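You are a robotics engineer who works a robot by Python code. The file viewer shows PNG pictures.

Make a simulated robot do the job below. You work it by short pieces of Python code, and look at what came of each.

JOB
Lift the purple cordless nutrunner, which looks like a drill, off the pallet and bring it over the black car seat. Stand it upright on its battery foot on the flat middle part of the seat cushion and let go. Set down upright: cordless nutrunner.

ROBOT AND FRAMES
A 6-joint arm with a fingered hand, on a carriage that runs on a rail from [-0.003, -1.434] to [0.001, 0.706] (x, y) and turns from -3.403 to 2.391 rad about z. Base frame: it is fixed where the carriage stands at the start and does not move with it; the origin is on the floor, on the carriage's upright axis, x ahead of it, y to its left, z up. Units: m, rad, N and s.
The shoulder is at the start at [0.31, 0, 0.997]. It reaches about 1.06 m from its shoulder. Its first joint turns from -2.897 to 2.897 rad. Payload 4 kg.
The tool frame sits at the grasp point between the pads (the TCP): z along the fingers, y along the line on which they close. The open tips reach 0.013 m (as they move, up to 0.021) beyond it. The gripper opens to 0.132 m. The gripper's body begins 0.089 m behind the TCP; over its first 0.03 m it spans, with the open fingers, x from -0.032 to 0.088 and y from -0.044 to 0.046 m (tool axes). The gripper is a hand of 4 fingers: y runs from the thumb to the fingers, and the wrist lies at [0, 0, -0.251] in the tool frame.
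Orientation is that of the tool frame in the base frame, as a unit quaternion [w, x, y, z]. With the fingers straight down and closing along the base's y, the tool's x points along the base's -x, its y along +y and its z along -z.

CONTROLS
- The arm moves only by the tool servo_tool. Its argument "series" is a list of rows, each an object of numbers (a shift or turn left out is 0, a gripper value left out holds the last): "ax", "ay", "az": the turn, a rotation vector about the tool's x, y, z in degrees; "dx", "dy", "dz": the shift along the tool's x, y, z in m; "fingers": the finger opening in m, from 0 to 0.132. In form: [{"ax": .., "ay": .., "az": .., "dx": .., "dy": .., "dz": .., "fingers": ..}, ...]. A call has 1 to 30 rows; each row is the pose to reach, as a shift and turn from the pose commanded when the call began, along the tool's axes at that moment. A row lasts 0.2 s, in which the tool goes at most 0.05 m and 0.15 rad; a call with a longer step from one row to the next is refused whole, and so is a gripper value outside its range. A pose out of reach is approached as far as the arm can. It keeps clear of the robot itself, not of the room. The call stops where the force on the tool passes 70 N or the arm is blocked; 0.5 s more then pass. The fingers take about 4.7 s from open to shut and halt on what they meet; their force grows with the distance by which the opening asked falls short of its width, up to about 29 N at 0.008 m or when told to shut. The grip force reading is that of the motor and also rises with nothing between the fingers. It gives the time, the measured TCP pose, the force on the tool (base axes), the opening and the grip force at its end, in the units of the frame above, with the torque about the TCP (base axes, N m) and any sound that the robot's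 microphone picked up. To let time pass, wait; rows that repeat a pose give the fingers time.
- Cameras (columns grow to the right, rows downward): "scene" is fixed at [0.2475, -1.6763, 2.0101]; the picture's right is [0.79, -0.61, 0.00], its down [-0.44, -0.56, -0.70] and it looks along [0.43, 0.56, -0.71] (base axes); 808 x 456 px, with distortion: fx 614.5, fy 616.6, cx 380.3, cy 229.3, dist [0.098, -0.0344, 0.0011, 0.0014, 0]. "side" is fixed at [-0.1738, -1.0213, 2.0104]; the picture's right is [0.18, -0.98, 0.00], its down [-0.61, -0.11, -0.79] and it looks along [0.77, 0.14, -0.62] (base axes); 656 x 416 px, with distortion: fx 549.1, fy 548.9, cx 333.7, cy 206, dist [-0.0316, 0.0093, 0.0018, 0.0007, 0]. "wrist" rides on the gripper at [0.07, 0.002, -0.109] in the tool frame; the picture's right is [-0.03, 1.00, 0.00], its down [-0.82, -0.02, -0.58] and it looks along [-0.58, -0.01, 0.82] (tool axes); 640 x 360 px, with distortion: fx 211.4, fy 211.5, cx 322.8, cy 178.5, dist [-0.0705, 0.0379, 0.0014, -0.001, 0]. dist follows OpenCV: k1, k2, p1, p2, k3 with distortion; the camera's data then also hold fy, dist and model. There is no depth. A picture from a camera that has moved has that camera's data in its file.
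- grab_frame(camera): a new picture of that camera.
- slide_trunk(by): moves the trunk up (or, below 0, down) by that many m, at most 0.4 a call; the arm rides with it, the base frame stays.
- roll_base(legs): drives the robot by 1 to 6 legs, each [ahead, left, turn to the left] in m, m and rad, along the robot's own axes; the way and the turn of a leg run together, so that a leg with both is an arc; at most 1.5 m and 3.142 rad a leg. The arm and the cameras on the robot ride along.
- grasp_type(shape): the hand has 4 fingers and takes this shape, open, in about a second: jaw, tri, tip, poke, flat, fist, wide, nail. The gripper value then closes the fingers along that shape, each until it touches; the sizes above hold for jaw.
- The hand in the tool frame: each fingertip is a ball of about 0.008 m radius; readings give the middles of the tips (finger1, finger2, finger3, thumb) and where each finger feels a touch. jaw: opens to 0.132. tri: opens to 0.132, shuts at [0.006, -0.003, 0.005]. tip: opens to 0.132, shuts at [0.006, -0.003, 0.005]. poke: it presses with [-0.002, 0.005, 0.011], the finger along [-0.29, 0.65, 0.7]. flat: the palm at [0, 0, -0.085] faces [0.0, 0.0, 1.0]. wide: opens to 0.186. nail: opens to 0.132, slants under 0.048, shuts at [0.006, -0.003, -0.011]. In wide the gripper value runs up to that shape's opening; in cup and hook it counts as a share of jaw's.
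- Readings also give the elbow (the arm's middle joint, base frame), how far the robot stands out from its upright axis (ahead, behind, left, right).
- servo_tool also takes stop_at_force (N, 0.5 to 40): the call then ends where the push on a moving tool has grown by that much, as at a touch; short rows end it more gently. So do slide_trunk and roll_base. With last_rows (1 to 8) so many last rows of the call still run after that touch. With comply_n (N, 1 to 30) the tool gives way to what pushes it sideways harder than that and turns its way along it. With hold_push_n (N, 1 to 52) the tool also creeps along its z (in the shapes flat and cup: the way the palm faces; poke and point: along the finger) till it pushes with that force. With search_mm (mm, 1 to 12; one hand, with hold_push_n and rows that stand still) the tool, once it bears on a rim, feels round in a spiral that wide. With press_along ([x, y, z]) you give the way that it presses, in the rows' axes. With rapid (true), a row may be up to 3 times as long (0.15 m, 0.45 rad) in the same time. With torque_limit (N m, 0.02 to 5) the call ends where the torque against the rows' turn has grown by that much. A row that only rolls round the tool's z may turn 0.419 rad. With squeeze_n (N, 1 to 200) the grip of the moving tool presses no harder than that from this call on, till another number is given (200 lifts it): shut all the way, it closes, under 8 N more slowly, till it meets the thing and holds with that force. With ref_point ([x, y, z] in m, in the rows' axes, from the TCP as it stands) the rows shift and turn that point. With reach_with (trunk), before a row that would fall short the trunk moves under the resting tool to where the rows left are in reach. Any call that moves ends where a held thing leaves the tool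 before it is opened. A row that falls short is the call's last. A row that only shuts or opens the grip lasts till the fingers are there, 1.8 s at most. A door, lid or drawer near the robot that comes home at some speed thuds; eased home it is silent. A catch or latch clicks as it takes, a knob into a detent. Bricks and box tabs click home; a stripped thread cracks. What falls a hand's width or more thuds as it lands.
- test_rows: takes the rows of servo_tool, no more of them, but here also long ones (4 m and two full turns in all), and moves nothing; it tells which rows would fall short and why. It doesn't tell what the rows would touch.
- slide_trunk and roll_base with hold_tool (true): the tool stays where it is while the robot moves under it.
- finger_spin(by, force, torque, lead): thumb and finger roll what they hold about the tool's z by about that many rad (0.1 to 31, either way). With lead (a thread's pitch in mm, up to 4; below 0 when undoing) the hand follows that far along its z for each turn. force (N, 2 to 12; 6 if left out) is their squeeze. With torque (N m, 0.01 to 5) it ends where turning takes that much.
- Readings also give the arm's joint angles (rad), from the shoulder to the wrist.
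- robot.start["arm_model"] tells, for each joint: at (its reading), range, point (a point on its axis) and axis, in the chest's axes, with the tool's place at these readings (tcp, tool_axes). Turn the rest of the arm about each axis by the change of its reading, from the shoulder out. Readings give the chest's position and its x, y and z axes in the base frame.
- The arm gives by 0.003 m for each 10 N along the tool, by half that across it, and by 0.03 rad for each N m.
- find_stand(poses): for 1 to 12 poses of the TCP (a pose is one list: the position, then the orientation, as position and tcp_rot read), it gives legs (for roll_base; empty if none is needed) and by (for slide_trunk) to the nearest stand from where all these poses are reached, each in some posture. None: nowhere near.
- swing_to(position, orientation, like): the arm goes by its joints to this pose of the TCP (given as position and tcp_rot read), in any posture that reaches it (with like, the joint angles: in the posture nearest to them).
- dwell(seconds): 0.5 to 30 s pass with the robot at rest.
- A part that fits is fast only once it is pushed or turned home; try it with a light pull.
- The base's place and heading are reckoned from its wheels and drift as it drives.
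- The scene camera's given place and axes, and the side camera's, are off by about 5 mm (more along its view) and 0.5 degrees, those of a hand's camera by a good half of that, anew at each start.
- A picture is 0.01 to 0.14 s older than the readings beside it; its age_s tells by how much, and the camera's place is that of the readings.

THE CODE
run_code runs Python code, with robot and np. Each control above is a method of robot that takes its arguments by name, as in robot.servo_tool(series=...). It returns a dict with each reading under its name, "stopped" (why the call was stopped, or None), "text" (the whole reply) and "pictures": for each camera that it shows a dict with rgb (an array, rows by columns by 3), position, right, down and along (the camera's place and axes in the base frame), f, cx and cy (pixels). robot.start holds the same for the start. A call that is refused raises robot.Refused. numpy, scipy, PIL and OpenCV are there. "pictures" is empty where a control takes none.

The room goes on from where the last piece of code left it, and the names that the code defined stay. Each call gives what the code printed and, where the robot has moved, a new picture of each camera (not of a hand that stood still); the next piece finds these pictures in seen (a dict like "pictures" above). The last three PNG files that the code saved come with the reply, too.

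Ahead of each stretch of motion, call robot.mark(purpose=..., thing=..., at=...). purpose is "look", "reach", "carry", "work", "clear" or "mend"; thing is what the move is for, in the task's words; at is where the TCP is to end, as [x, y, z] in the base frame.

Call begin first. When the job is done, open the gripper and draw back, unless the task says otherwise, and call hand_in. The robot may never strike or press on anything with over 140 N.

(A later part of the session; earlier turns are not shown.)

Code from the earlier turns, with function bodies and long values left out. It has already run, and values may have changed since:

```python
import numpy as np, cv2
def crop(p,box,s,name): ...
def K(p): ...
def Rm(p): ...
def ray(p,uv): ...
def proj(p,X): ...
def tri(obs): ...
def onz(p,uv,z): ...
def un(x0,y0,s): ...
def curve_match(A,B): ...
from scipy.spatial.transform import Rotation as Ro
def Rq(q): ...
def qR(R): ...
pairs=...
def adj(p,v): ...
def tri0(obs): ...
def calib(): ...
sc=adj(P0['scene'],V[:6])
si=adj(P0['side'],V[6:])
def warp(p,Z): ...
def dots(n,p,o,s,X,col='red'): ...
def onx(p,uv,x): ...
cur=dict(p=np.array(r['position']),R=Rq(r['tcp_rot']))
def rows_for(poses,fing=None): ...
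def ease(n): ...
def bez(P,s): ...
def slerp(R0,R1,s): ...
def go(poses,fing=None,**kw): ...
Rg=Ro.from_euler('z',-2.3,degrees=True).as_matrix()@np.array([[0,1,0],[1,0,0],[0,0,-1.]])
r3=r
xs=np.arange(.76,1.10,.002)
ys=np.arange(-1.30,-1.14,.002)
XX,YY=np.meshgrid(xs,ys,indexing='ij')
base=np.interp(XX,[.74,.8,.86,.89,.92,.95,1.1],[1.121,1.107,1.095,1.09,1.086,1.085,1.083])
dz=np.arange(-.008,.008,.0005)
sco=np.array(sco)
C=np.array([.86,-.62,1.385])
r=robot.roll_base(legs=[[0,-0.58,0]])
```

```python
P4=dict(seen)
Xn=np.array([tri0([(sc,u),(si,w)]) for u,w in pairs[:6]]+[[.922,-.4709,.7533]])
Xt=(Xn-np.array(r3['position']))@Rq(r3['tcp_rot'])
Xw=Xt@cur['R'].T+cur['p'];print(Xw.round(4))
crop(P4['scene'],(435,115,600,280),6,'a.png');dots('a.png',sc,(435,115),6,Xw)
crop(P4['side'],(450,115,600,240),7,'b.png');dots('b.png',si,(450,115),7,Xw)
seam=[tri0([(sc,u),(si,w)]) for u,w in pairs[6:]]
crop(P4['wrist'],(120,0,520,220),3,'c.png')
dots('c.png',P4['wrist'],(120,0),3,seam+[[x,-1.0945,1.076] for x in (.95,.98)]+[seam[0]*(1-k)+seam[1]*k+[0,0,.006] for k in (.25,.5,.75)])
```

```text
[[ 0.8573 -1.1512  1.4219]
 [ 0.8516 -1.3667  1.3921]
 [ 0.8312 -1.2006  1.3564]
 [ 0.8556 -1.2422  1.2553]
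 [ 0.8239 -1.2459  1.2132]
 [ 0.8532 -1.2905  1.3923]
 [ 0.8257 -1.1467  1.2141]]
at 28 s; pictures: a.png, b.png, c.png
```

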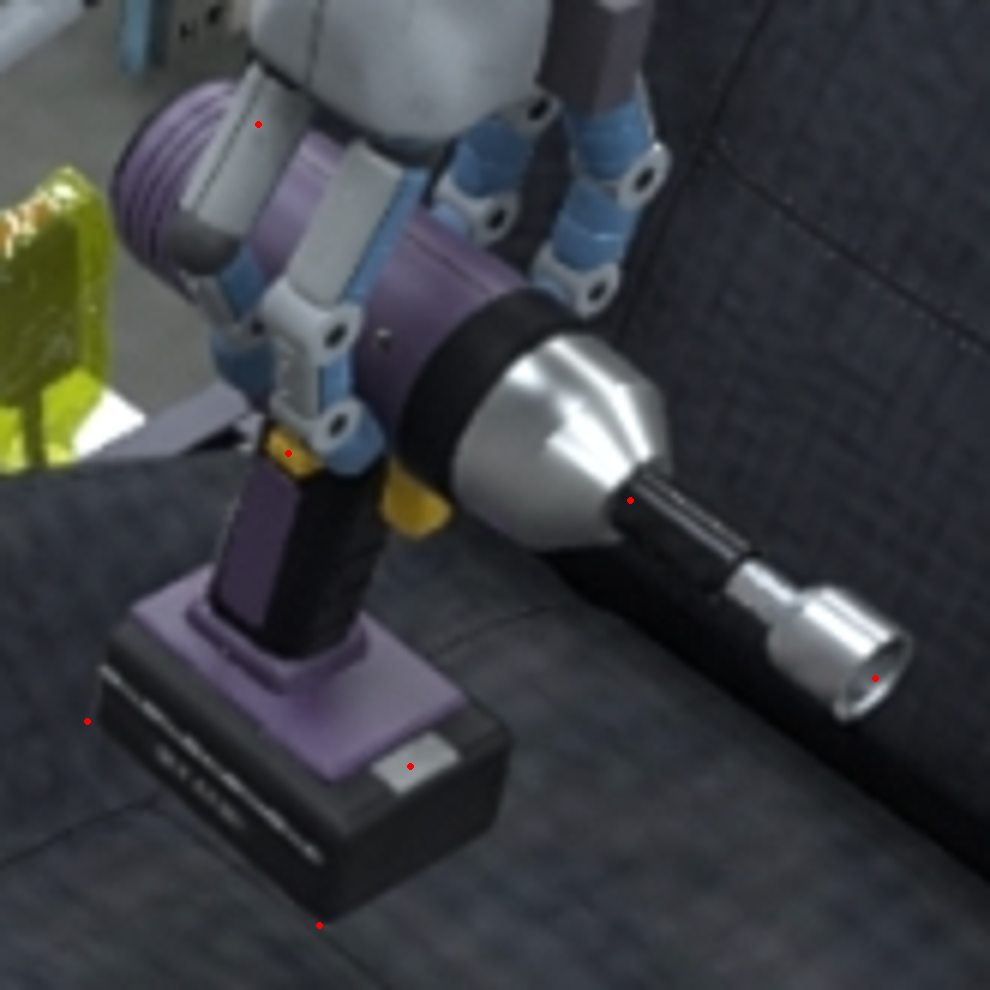

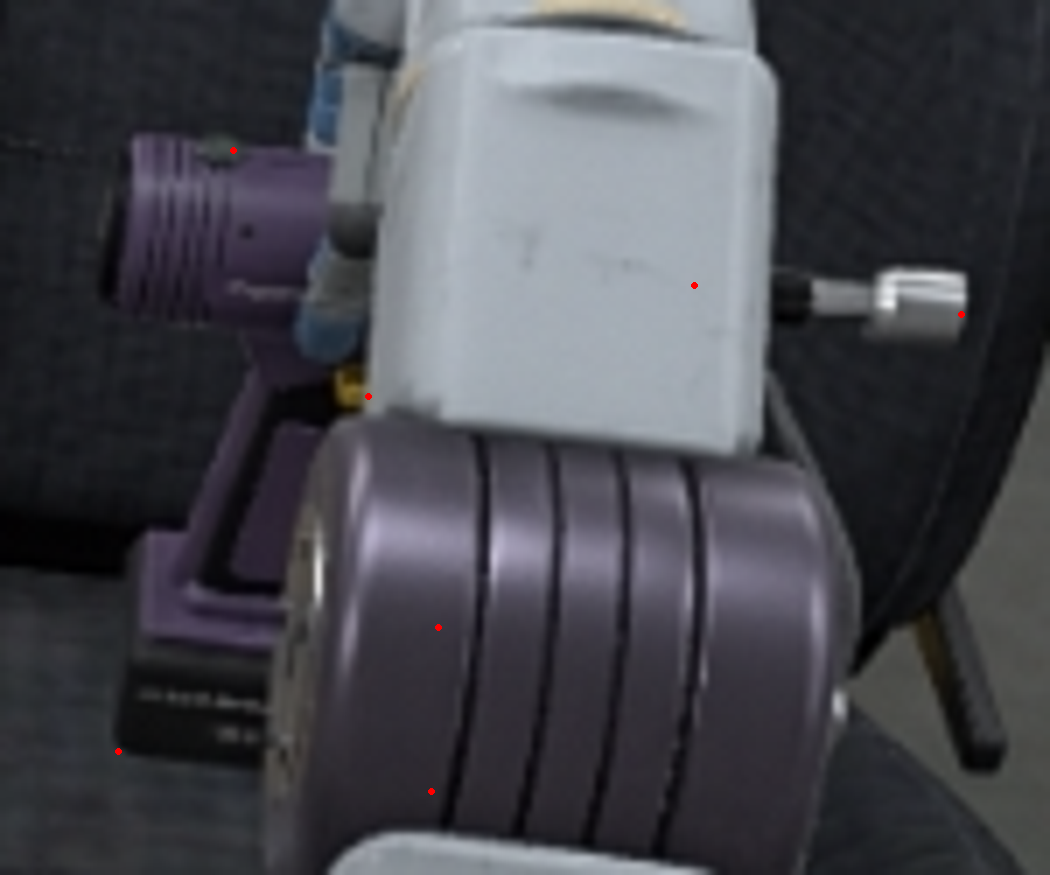

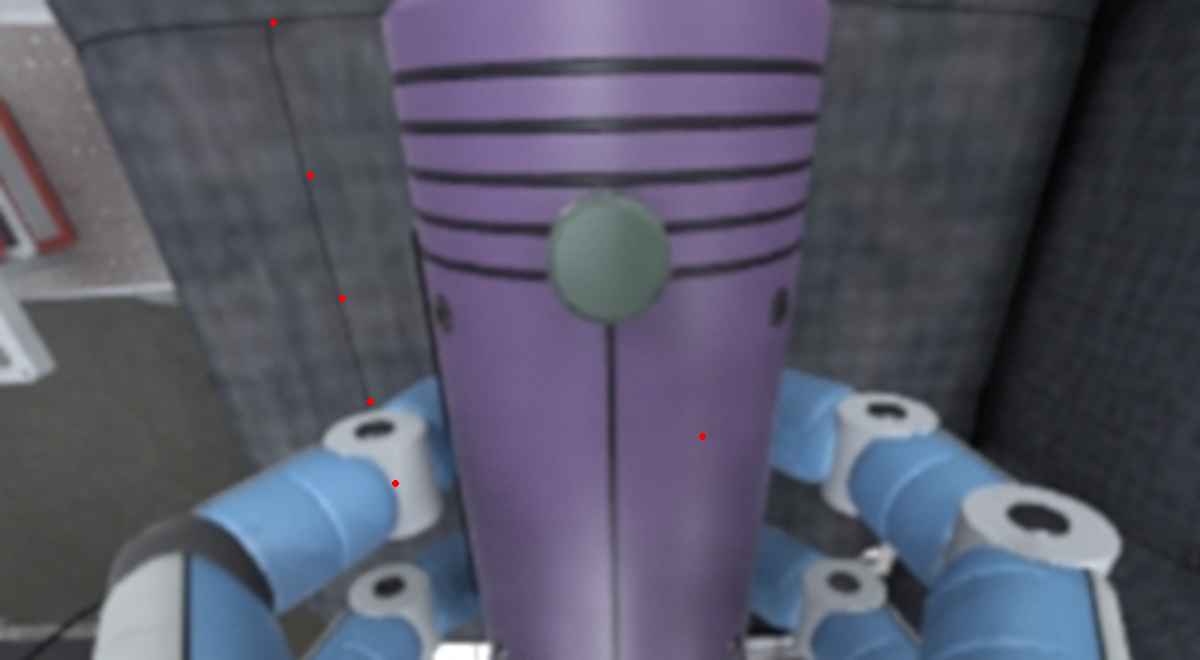

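```python
D=np.array([.94,-1.227,1.256])
robot.mark(purpose="carry",thing="cordless nutrunner",at=D.tolist())
p0,R0=cur['p'],cur['R'];A=D+[0,0,.014]
poses=[(bez([p0,[.935,-1.226,1.31],A],s),slerp(R0,Rg,s)) for s in ease(10)]
t=robot.test_rows(series=rows_for(poses))['text'];print(t)
if t.startswith('every'):
    r=go(poses)
    if not r['stopped'] and r['contact_force'][2]<-9:
        r=go([(A-[0,0,.002*k],Rg) for k in range(1,16)],stop_at_force=8)
```

```text
every row is in reach
fingertips at the last pose, as now bent (base frame): [[0.973, -1.211, 1.266], [0.972, -1.247, 1.266], [0.911, -1.244, 1.266], [0.913, -1.208, 1.266]]
t: 31.0
position: [0.9419, -1.2272, 1.2706]
tcp_rot: [0.0, 0.722, 0.692, -0.002]
contact_force: [-0.1, -0.6, -13.2]
ft_torque: [0.0, 0.02, -0.02]
opening: 0.0466
grasp_force: 28.9
shape: jaw
fingertips: [[0.0179, 0.031, 0.005], [-0.0181, 0.031, 0.0042], [-0.0175, -0.0295, 0.0049], [0.0187, -0.0299, 0.0041]]
touch: [[0.018, 0.0272, 0.0046], [-0.0172, 0.0264, 0.0039], [-0.0176, -0.0266, 0.0043], [0.0182, -0.0255, 0.0027]]
joint angles: [0.066, 0.834, 0.0, 0.579, -0.002, 1.73, -0.024]
elbow: [0.5785, -1.2022, 1.4253]
joints allow a turn about the tool's z of: [2.967, -2.967]
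trunk travel left (down, up): [-0.484, 0.144]
robot x, y, heading: [-0.0021, -1.1832, -0.001]
stands out: [1.012, 0.3, 2.117, 0.483]
chest position: [0.2382, -1.1807, 1.1689]
chest axes: [[1.0, 0.0004, -0.0004], [-0.0004, 1.0, 0.0], [0.0004, 0.0, 1.0]]
t: 32.8
position: [0.9409, -1.2285, 1.2646]
tcp_rot: [-0.001, 0.722, 0.692, -0.002]
contact_force: [0.3, -0.3, -10.3]
ft_torque: [-0.06, 0.04, 0.01]
opening: 0.0469
grasp_force: 29.0
shape: jaw
fingertips: [[0.0179, 0.031, 0.005], [-0.0181, 0.031, 0.0042], [-0.0175, -0.0295, 0.0049], [0.0187, -0.0299, 0.0041]]
touch: [[0.0178, 0.0272, 0.0041], [-0.018, 0.027, 0.0035], [-0.0178, -0.0242, 0.004], [0.0177, -0.025, 0.0034]]
joint angles: [0.066, 0.826, 0.0, 0.616, -0.002, 1.703, -0.024]
elbow: [0.5741, -1.2035, 1.4249]
joints allow a turn about the tool's z of: [2.967, -2.967]
trunk travel left (down, up): [-0.484, 0.144]
robot x, y, heading: [-0.0021, -1.1832, -0.001]
stands out: [1.012, 0.3, 2.117, 0.483]
chest position: [0.2381, -1.1807, 1.1689]
chest axes: [[1.0, 0.0004, -0.0004], [-0.0004, 1.0, 0.0], [0.0004, 0.0, 1.0]]
stopped in row 7: the force on the tool changed by as much as was asked; the commanded pose now lies on the row's line, as far along as the tool got
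at 33 s; pictures: scene, wrist, side
```

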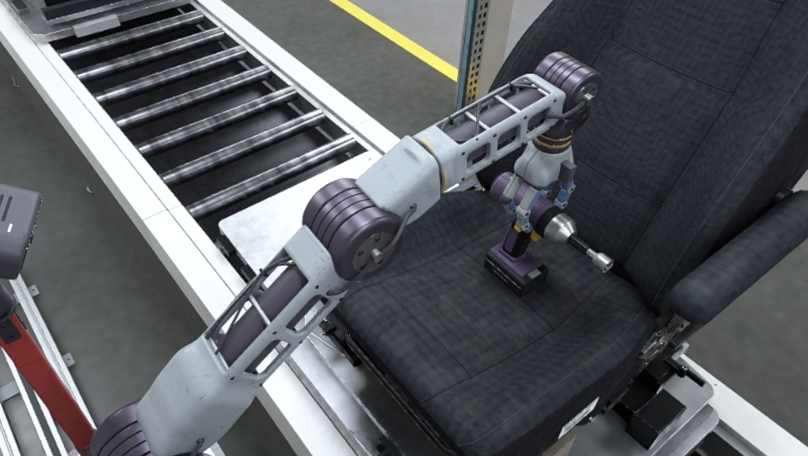

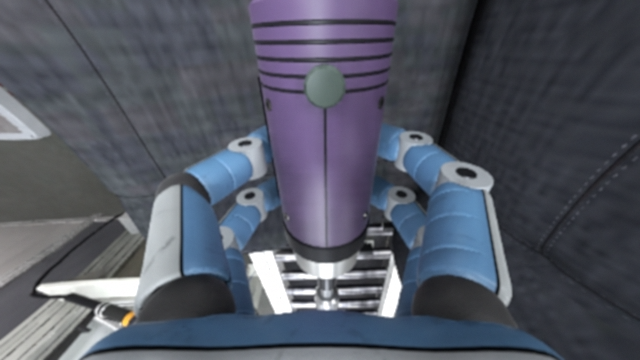

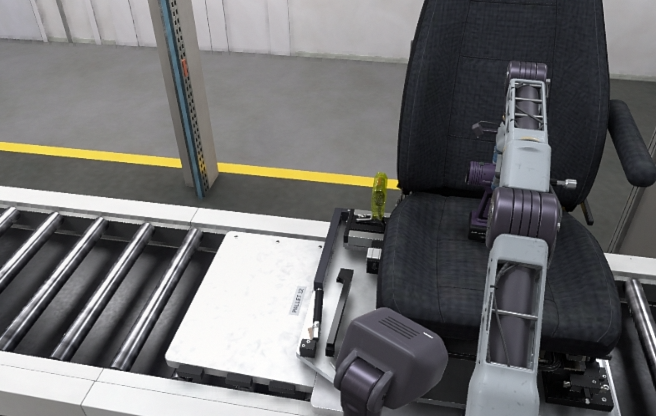

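```python
P5=dict(seen);r5=r
p0=cur['p']
robot.mark(purpose="carry",thing="cordless nutrunner",at=(p0-[0,0,.0035]).tolist())
r=go([(p0-[0,0,d],cur['R']) for d in (.001,.002,.003,.0035,.0035,.0035)])
def show(r):
    Xw=Xt@Rq(r['tcp_rot']).T+np.array(r['position'])
    f=robot.grab_frame(camera='scene')['pictures']['scene']
    f=dict(f);f['rgb']=(np.asarray(f['rgb'])/255.)**.6*255
    crop(f,(470,160,630,310),6,'a.png');dots('a.png',sc,(470,160),6,Xw)
    f=robot.grab_frame(camera='side')['pictures']['side']
    f=dict(f);f['rgb']=(np.asarray(f['rgb'])/255.)**.6*255
    crop(f,(450,140,600,260),7,'b.png');dots('b.png',si,(450,140),7,Xw)
show(r)
```

```text
t: 34.0
position: [0.9402, -1.2262, 1.2634]
tcp_rot: [0.0, 0.722, 0.692, -0.001]
contact_force: [2.5, -0.4, -3.6]
mean force: [1.84, -0.73, -3.75]
ft_torque: [-0.03, 0.01, 0.01]
opening: 0.0469
grasp_force: 29.3
shape: jaw
fingertips: [[0.0179, 0.031, 0.005], [-0.0181, 0.031, 0.0042], [-0.0175, -0.0295, 0.0049], [0.0187, -0.0299, 0.0041]]
touch: [[0.0181, 0.0267, 0.0042], [-0.0178, 0.0275, 0.0045], [-0.0183, -0.0246, 0.004], [0.0177, -0.0249, 0.0028]]
joint angles: [0.066, 0.819, 0.0, 0.63, -0.002, 1.693, -0.024]
elbow: [0.5742, -1.201, 1.432]
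joints allow a turn about the tool's z of: [2.967, -2.967]
trunk travel left (down, up): [-0.484, 0.144]
robot x, y, heading: [-0.0021, -1.1832, -0.001]
stands out: [1.011, 0.3, 2.117, 0.483]
chest position: [0.2379, -1.1807, 1.169]
chest axes: [[1.0, 0.0004, -0.0002], [-0.0004, 1.0, 0.0], [0.0002, 0.0, 1.0]]
at 34 s; pictures: scene, wrist, side, a.png, b.png
```

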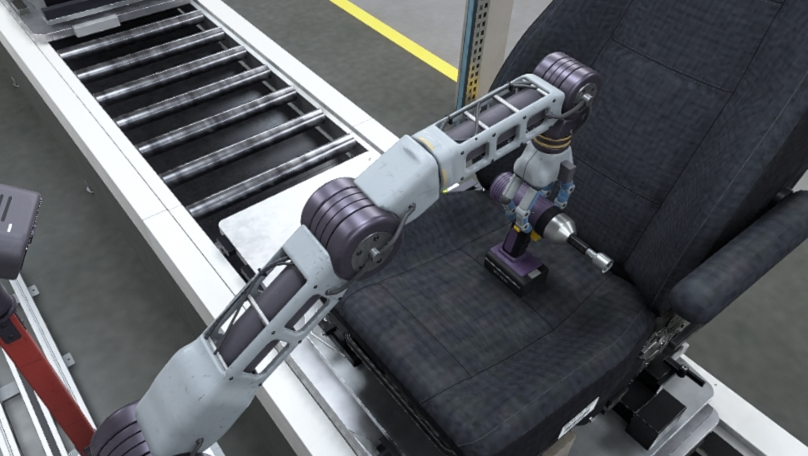

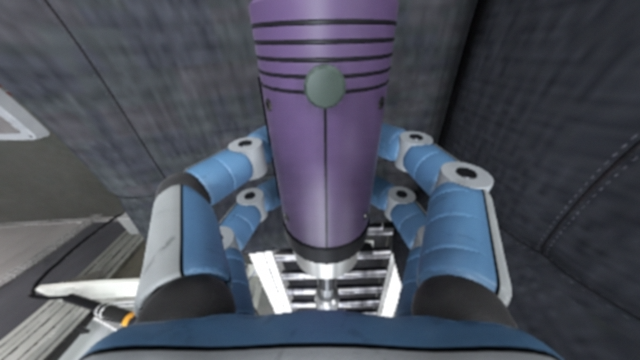

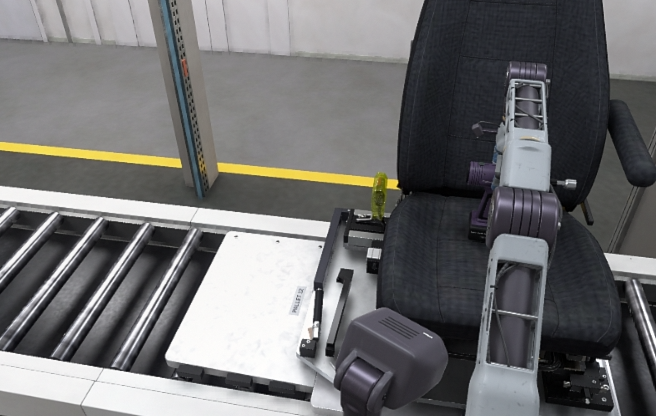

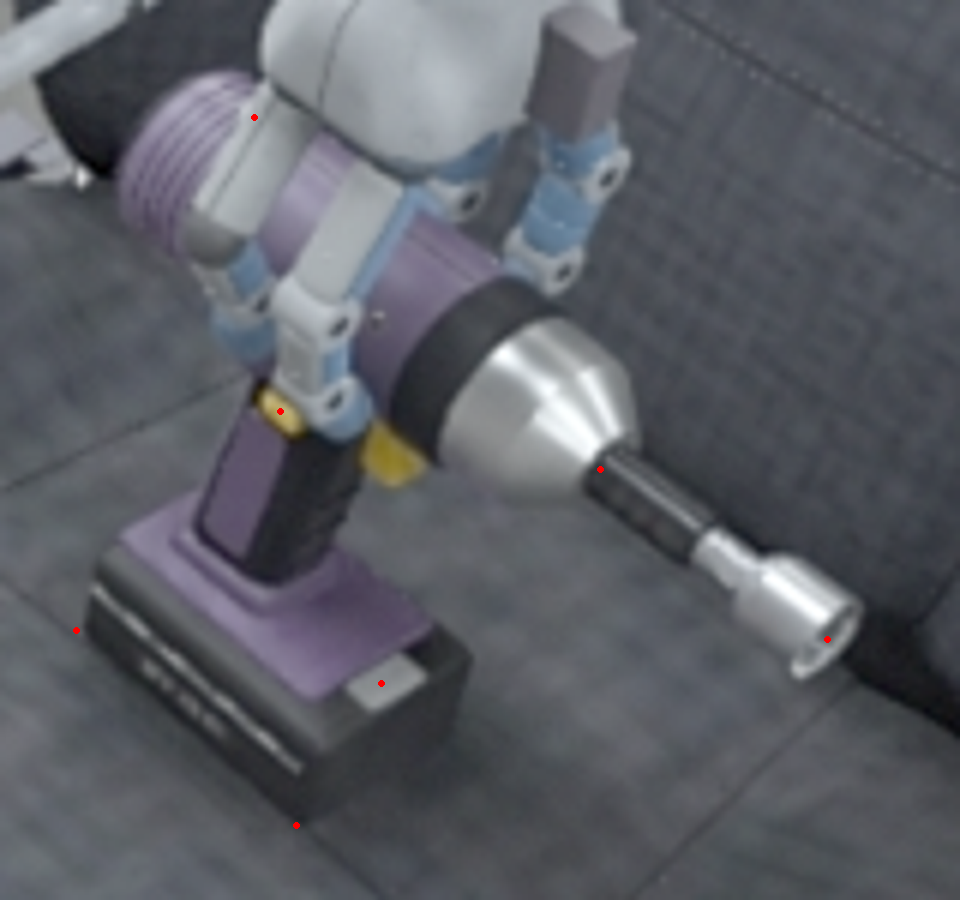

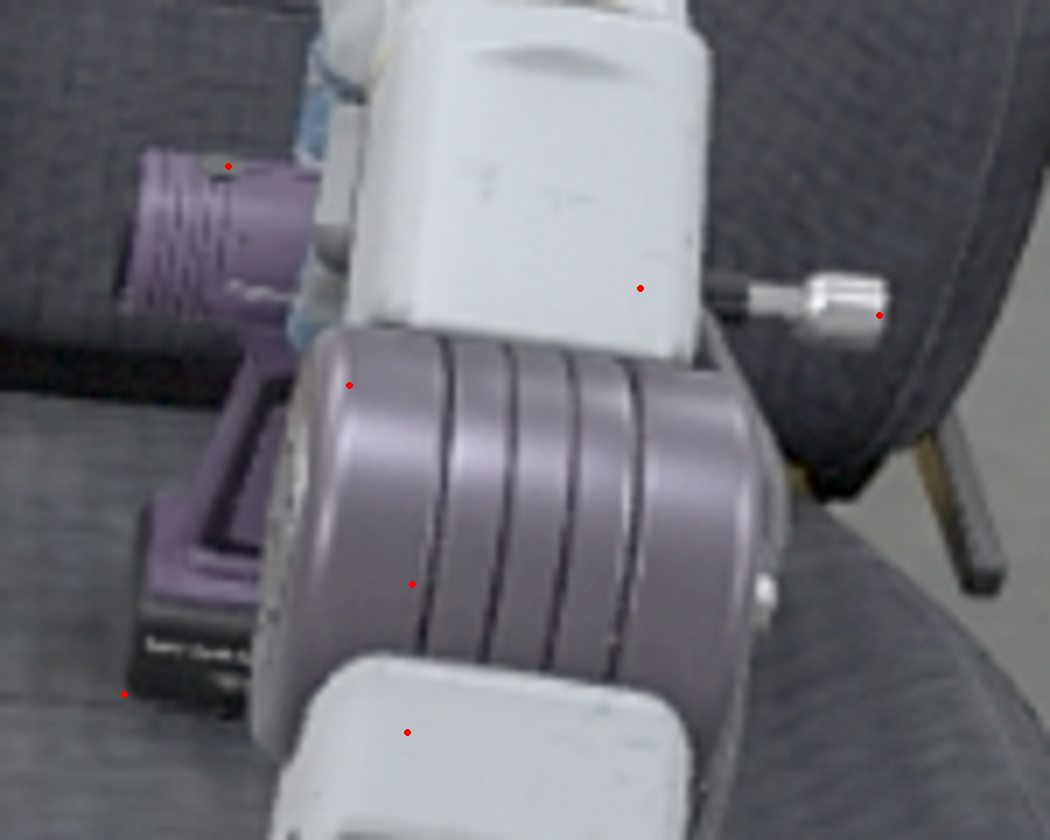

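```python
robot.mark(purpose="clear",thing="cordless nutrunner",at=cur['p'].tolist())
f=[.040,.044,.048,.052,.056,.060,.064,.068,.072,.077,.082,.087,.092,.097,.102,.107]
r=go([(cur['p'],cur['R'])]*len(f),f)
show(r)
```

```text
t: 40.9
position: [0.942, -1.2281, 1.2643]
tcp_rot: [0.0, 0.722, 0.692, -0.001]
contact_force: [-0.4, 0.0, -0.5]
mean force: [0.79, -0.16, -1.75]
ft_torque: [-0.01, 0.0, 0.03]
opening: 0.1054
grasp_force: 0.1
shape: jaw
fingertips: [[0.0174, 0.0611, 0.0065], [-0.0185, 0.0615, 0.0051], [-0.0179, -0.0608, 0.0055], [0.0188, -0.0607, 0.0058]]
joint angles: [0.066, 0.824, 0.0, 0.62, 0.0, 1.7, -0.024]
elbow: [0.5736, -1.2039, 1.4297]
joints allow a turn about the tool's z of: [2.967, -2.967]
trunk travel left (down, up): [-0.484, 0.144]
robot x, y, heading: [-0.0021, -1.1832, -0.001]
stands out: [1.021, 0.3, 2.117, 0.483]
chest position: [0.2377, -1.1807, 1.1688]
chest axes: [[1.0, 0.0004, 0.0], [-0.0004, 1.0, 0.0], [0.0, 0.0, 1.0]]
at 41 s; pictures: scene, wrist, side, a.png, b.png
```

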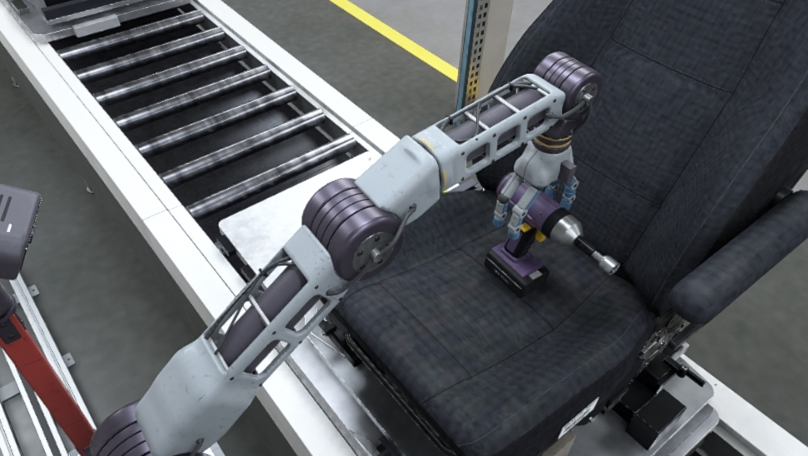

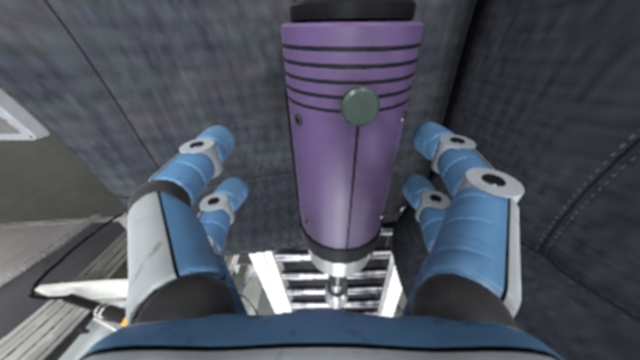

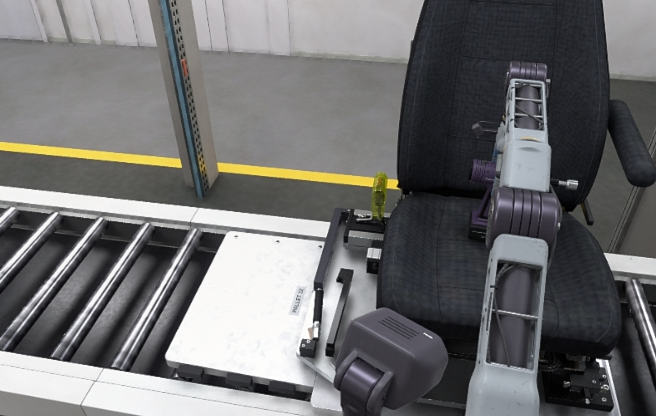

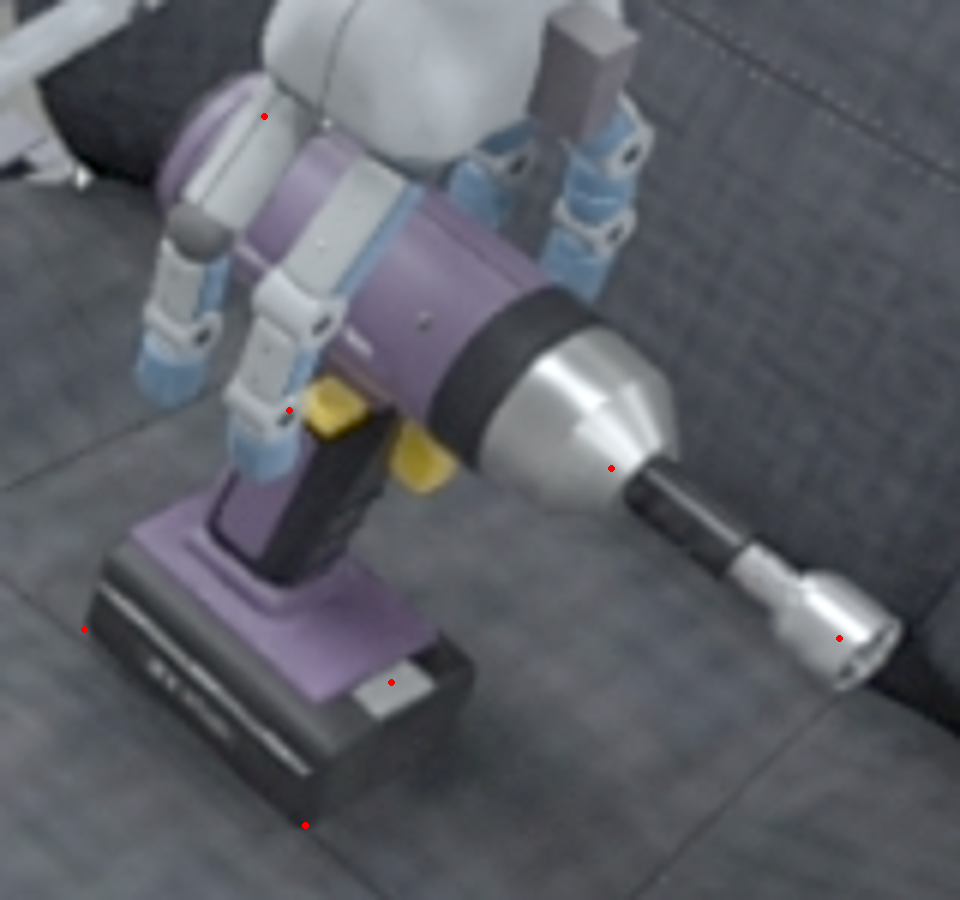

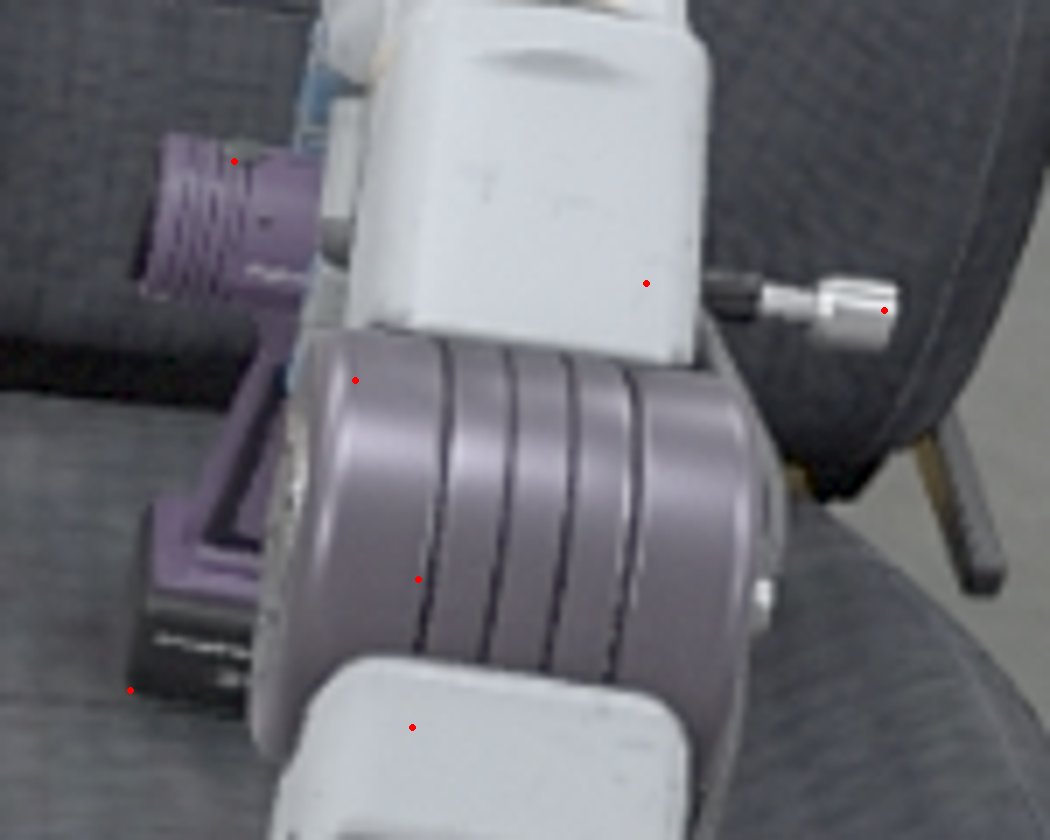

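```python
P6=dict(seen)
a6=un(470,160,6);b6=un(450,140,7)
tip0=tri([(sc,a6(827,637)),(si,b6(884,312))])[0];tip1=tri([(sc,a6(868,650)),(si,b6(895,315))])[0]
bt0=tri([(P5['wrist'],(325,86)),(si,b6(224,166))])[0];bt1=tri([(P6['wrist'],(360,106)),(si,b6(243,150))])[0]
print(tip0,tip1,bt0,bt1,'lean deg',np.degrees(np.linalg.norm((bt1-bt0)[:2])/.208))
p0,R0=cur['p'],cur['R']
E=np.array([.80,-1.228,1.42]);RE=Ro.from_euler('y',-18,degrees=True).as_matrix()@R0
ss=ease(15)
poses=[(bez([p0,[.955,p0[1],1.33],[.955,p0[1],1.39],E],s),slerp(R0,RE,1-(1-s)**2.2)) for s in ss]
fing=[min(.132,.107+.005*(k+1)) for k in range(15)]
for (p,R),f in zip(poses,[.105,.105]+fing):
    tips=[p+R@np.array([0,sg*(f/2+.008),z]) for sg in(1,-1) for z in (.006,-.02)]
    print(p.round(3),[round(float(np.hypot(t[0]-.955,t[2]-1.268)-.0285-.009),3) for t in tips])
print(robot.test_rows(series=rows_for(poses,fing))['text'])
```

```text
[ 0.9322 -1.3875  1.2748] [ 0.9427 -1.3944  1.2678] [ 0.9459 -1.1721  1.2984] [ 0.9584 -1.1789  1.2976] lean deg 3.9197745392274514
[ 0.941 -1.228  1.264] [0.01, 0.012, 0.037, 0.038]
[ 0.943 -1.228  1.271] [0.011, 0.016, 0.035, 0.039]
[ 0.945 -1.228  1.282] [0.018, 0.027, 0.036, 0.044]
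[ 0.946 -1.228  1.296] [0.027, 0.041, 0.038, 0.05]
[ 0.947 -1.228  1.313] [0.04, 0.056, 0.043, 0.059]
[ 0.944 -1.228  1.33 ] [0.055, 0.072, 0.053, 0.071]
[ 0.939 -1.228  1.347] [0.069, 0.088, 0.066, 0.086]
[ 0.928 -1.228  1.363] [0.08, 0.101, 0.083, 0.104]
[ 0.912 -1.228  1.378] [0.091, 0.114, 0.103, 0.124]
[ 0.892 -1.228  1.391] [0.101, 0.126, 0.126, 0.147]
[ 0.868 -1.228  1.402] [0.113, 0.139, 0.151, 0.172]
[ 0.843 -1.228  1.41 ] [0.126, 0.152, 0.175, 0.196]
[ 0.822 -1.228  1.415] [0.138, 0.164, 0.197, 0.217]
[ 0.806 -1.228  1.419] [0.147, 0.173, 0.212, 0.232]
[ 0.8   -1.228  1.42 ] [0.151, 0.176, 0.218, 0.238]
every row is in reach
fingertips at the last pose, as now bent (base frame): [[0.861, -1.212, 1.432], [0.859, -1.248, 1.432], [0.743, -1.243, 1.395], [0.745, -1.206, 1.395]]
at 41 s; pictures: scene, wrist, side
```

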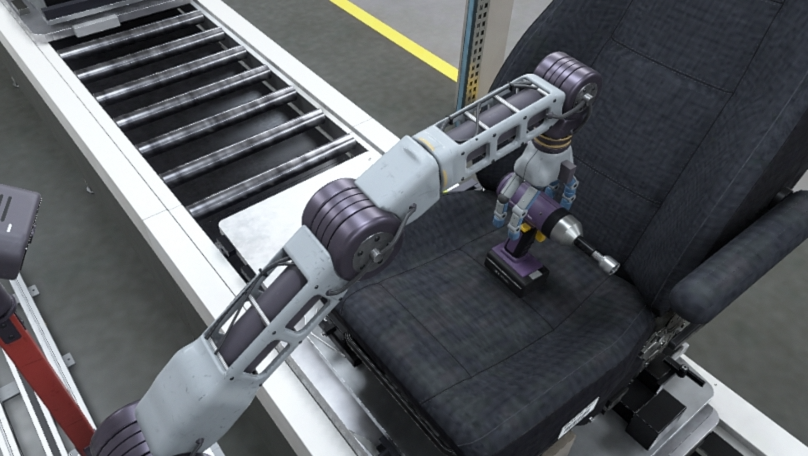

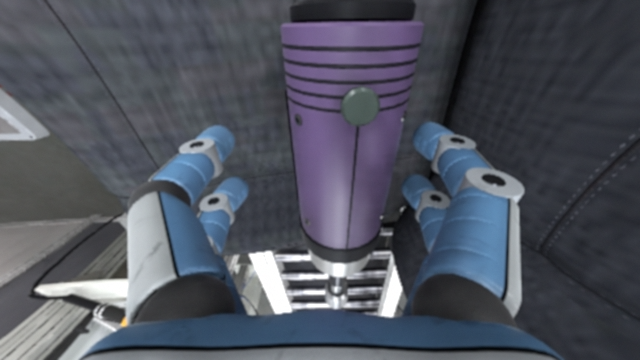

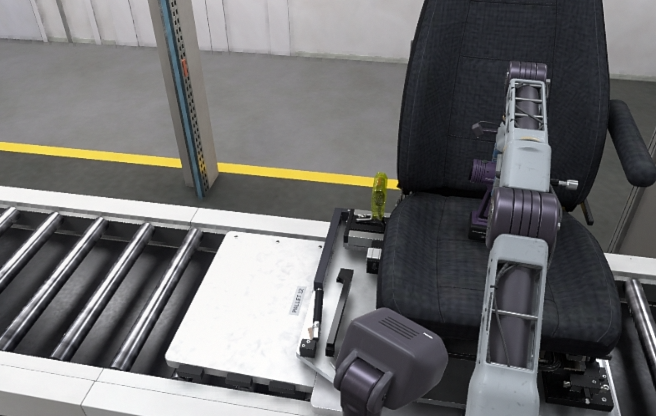

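```python
robot.mark(purpose="clear",thing="cordless nutrunner",at=E.tolist())
r=go(poses,fing)
f=robot.grab_frame(camera='scene')['pictures']['scene']
f=dict(f);f['rgb']=(np.asarray(f['rgb'])/255.)**.6*255
crop(f,(470,160,630,310),6,'a.png')
```

```text
t: 44.4
position: [0.8, -1.2286, 1.4177]
tcp_rot: [0.107, 0.713, 0.684, 0.113]
contact_force: [0.4, 0.1, -0.6]
ft_torque: [0.01, -0.02, 0.01]
opening: 0.132
grasp_force: 0.1
shape: jaw
fingertips: [[0.018, 0.0739, 0.0061], [-0.0179, 0.0742, 0.0062], [-0.0182, -0.074, 0.0053], [0.0192, -0.0742, 0.0053]]
joint angles: [0.098, 0.187, 0.0, 1.279, 0.033, 1.365, -0.058]
elbow: [0.3546, -1.1918, 1.5783]
joints allow a turn about the tool's z of: [2.967, -2.967]
trunk travel left (down, up): [-0.484, 0.144]
robot x, y, heading: [-0.0021, -1.1832, -0.001]
stands out: [0.887, 0.3, 2.117, 0.483]
chest position: [0.2378, -1.1807, 1.1688]
chest axes: [[1.0, 0.0004, 0.0], [-0.0004, 1.0, 0.0], [0.0, 0.0, 1.0]]
at 44 s; pictures: scene, wrist, side, a.png
```

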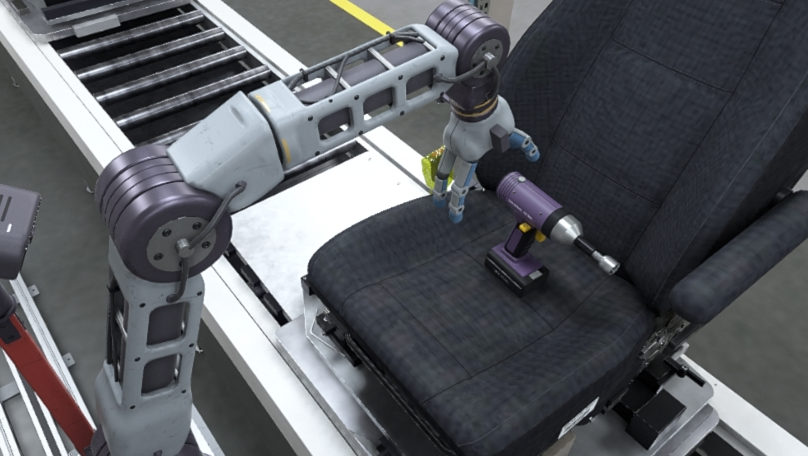

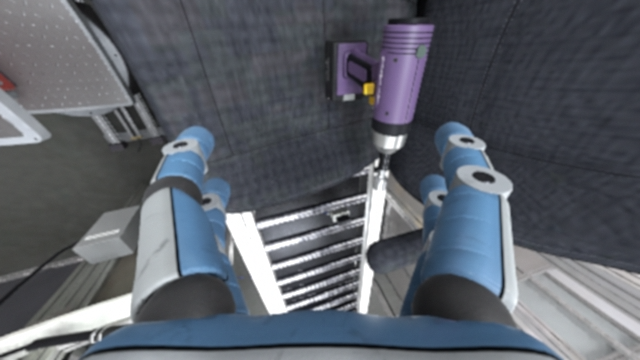

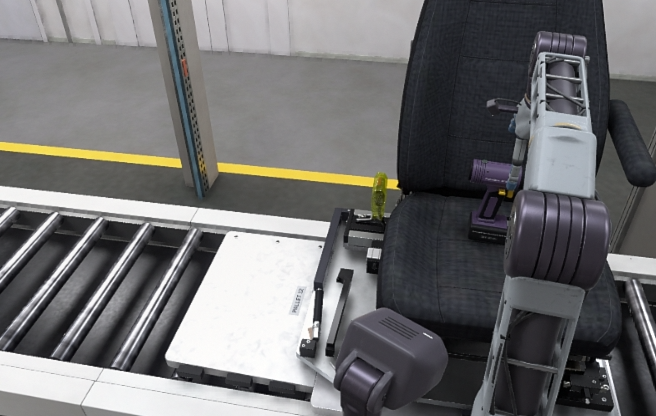

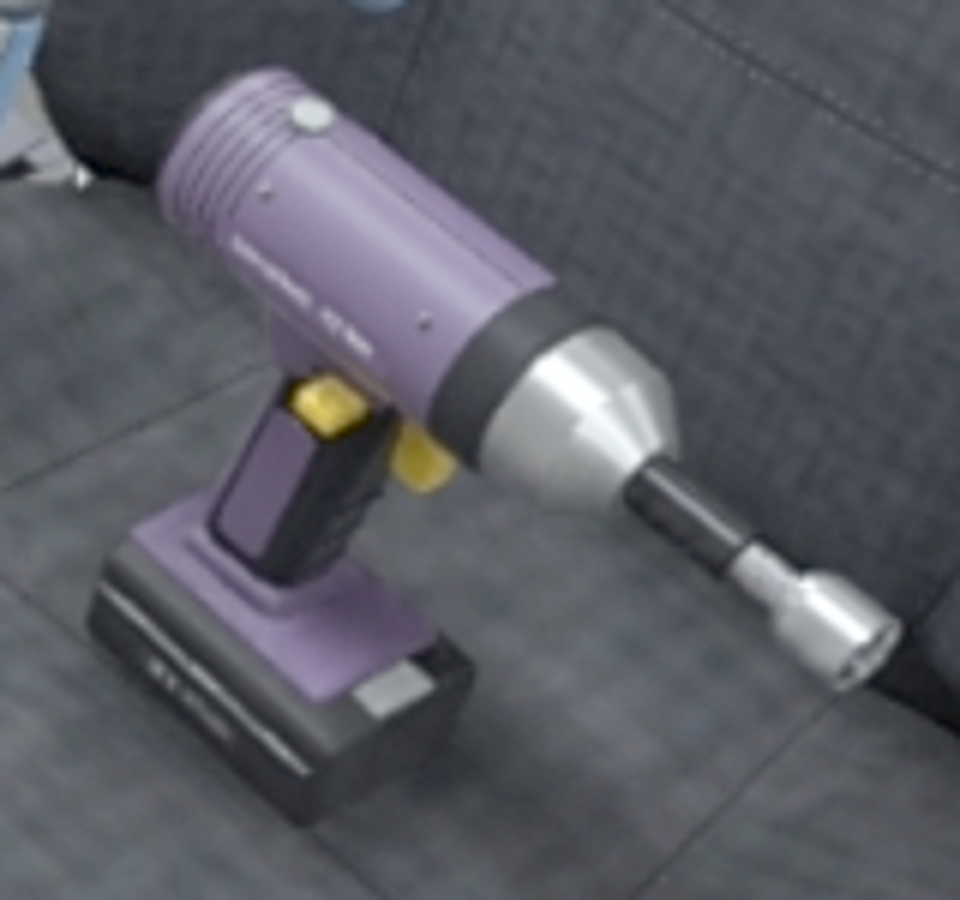

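Request:
hand_in()

```text
Handed in.
```

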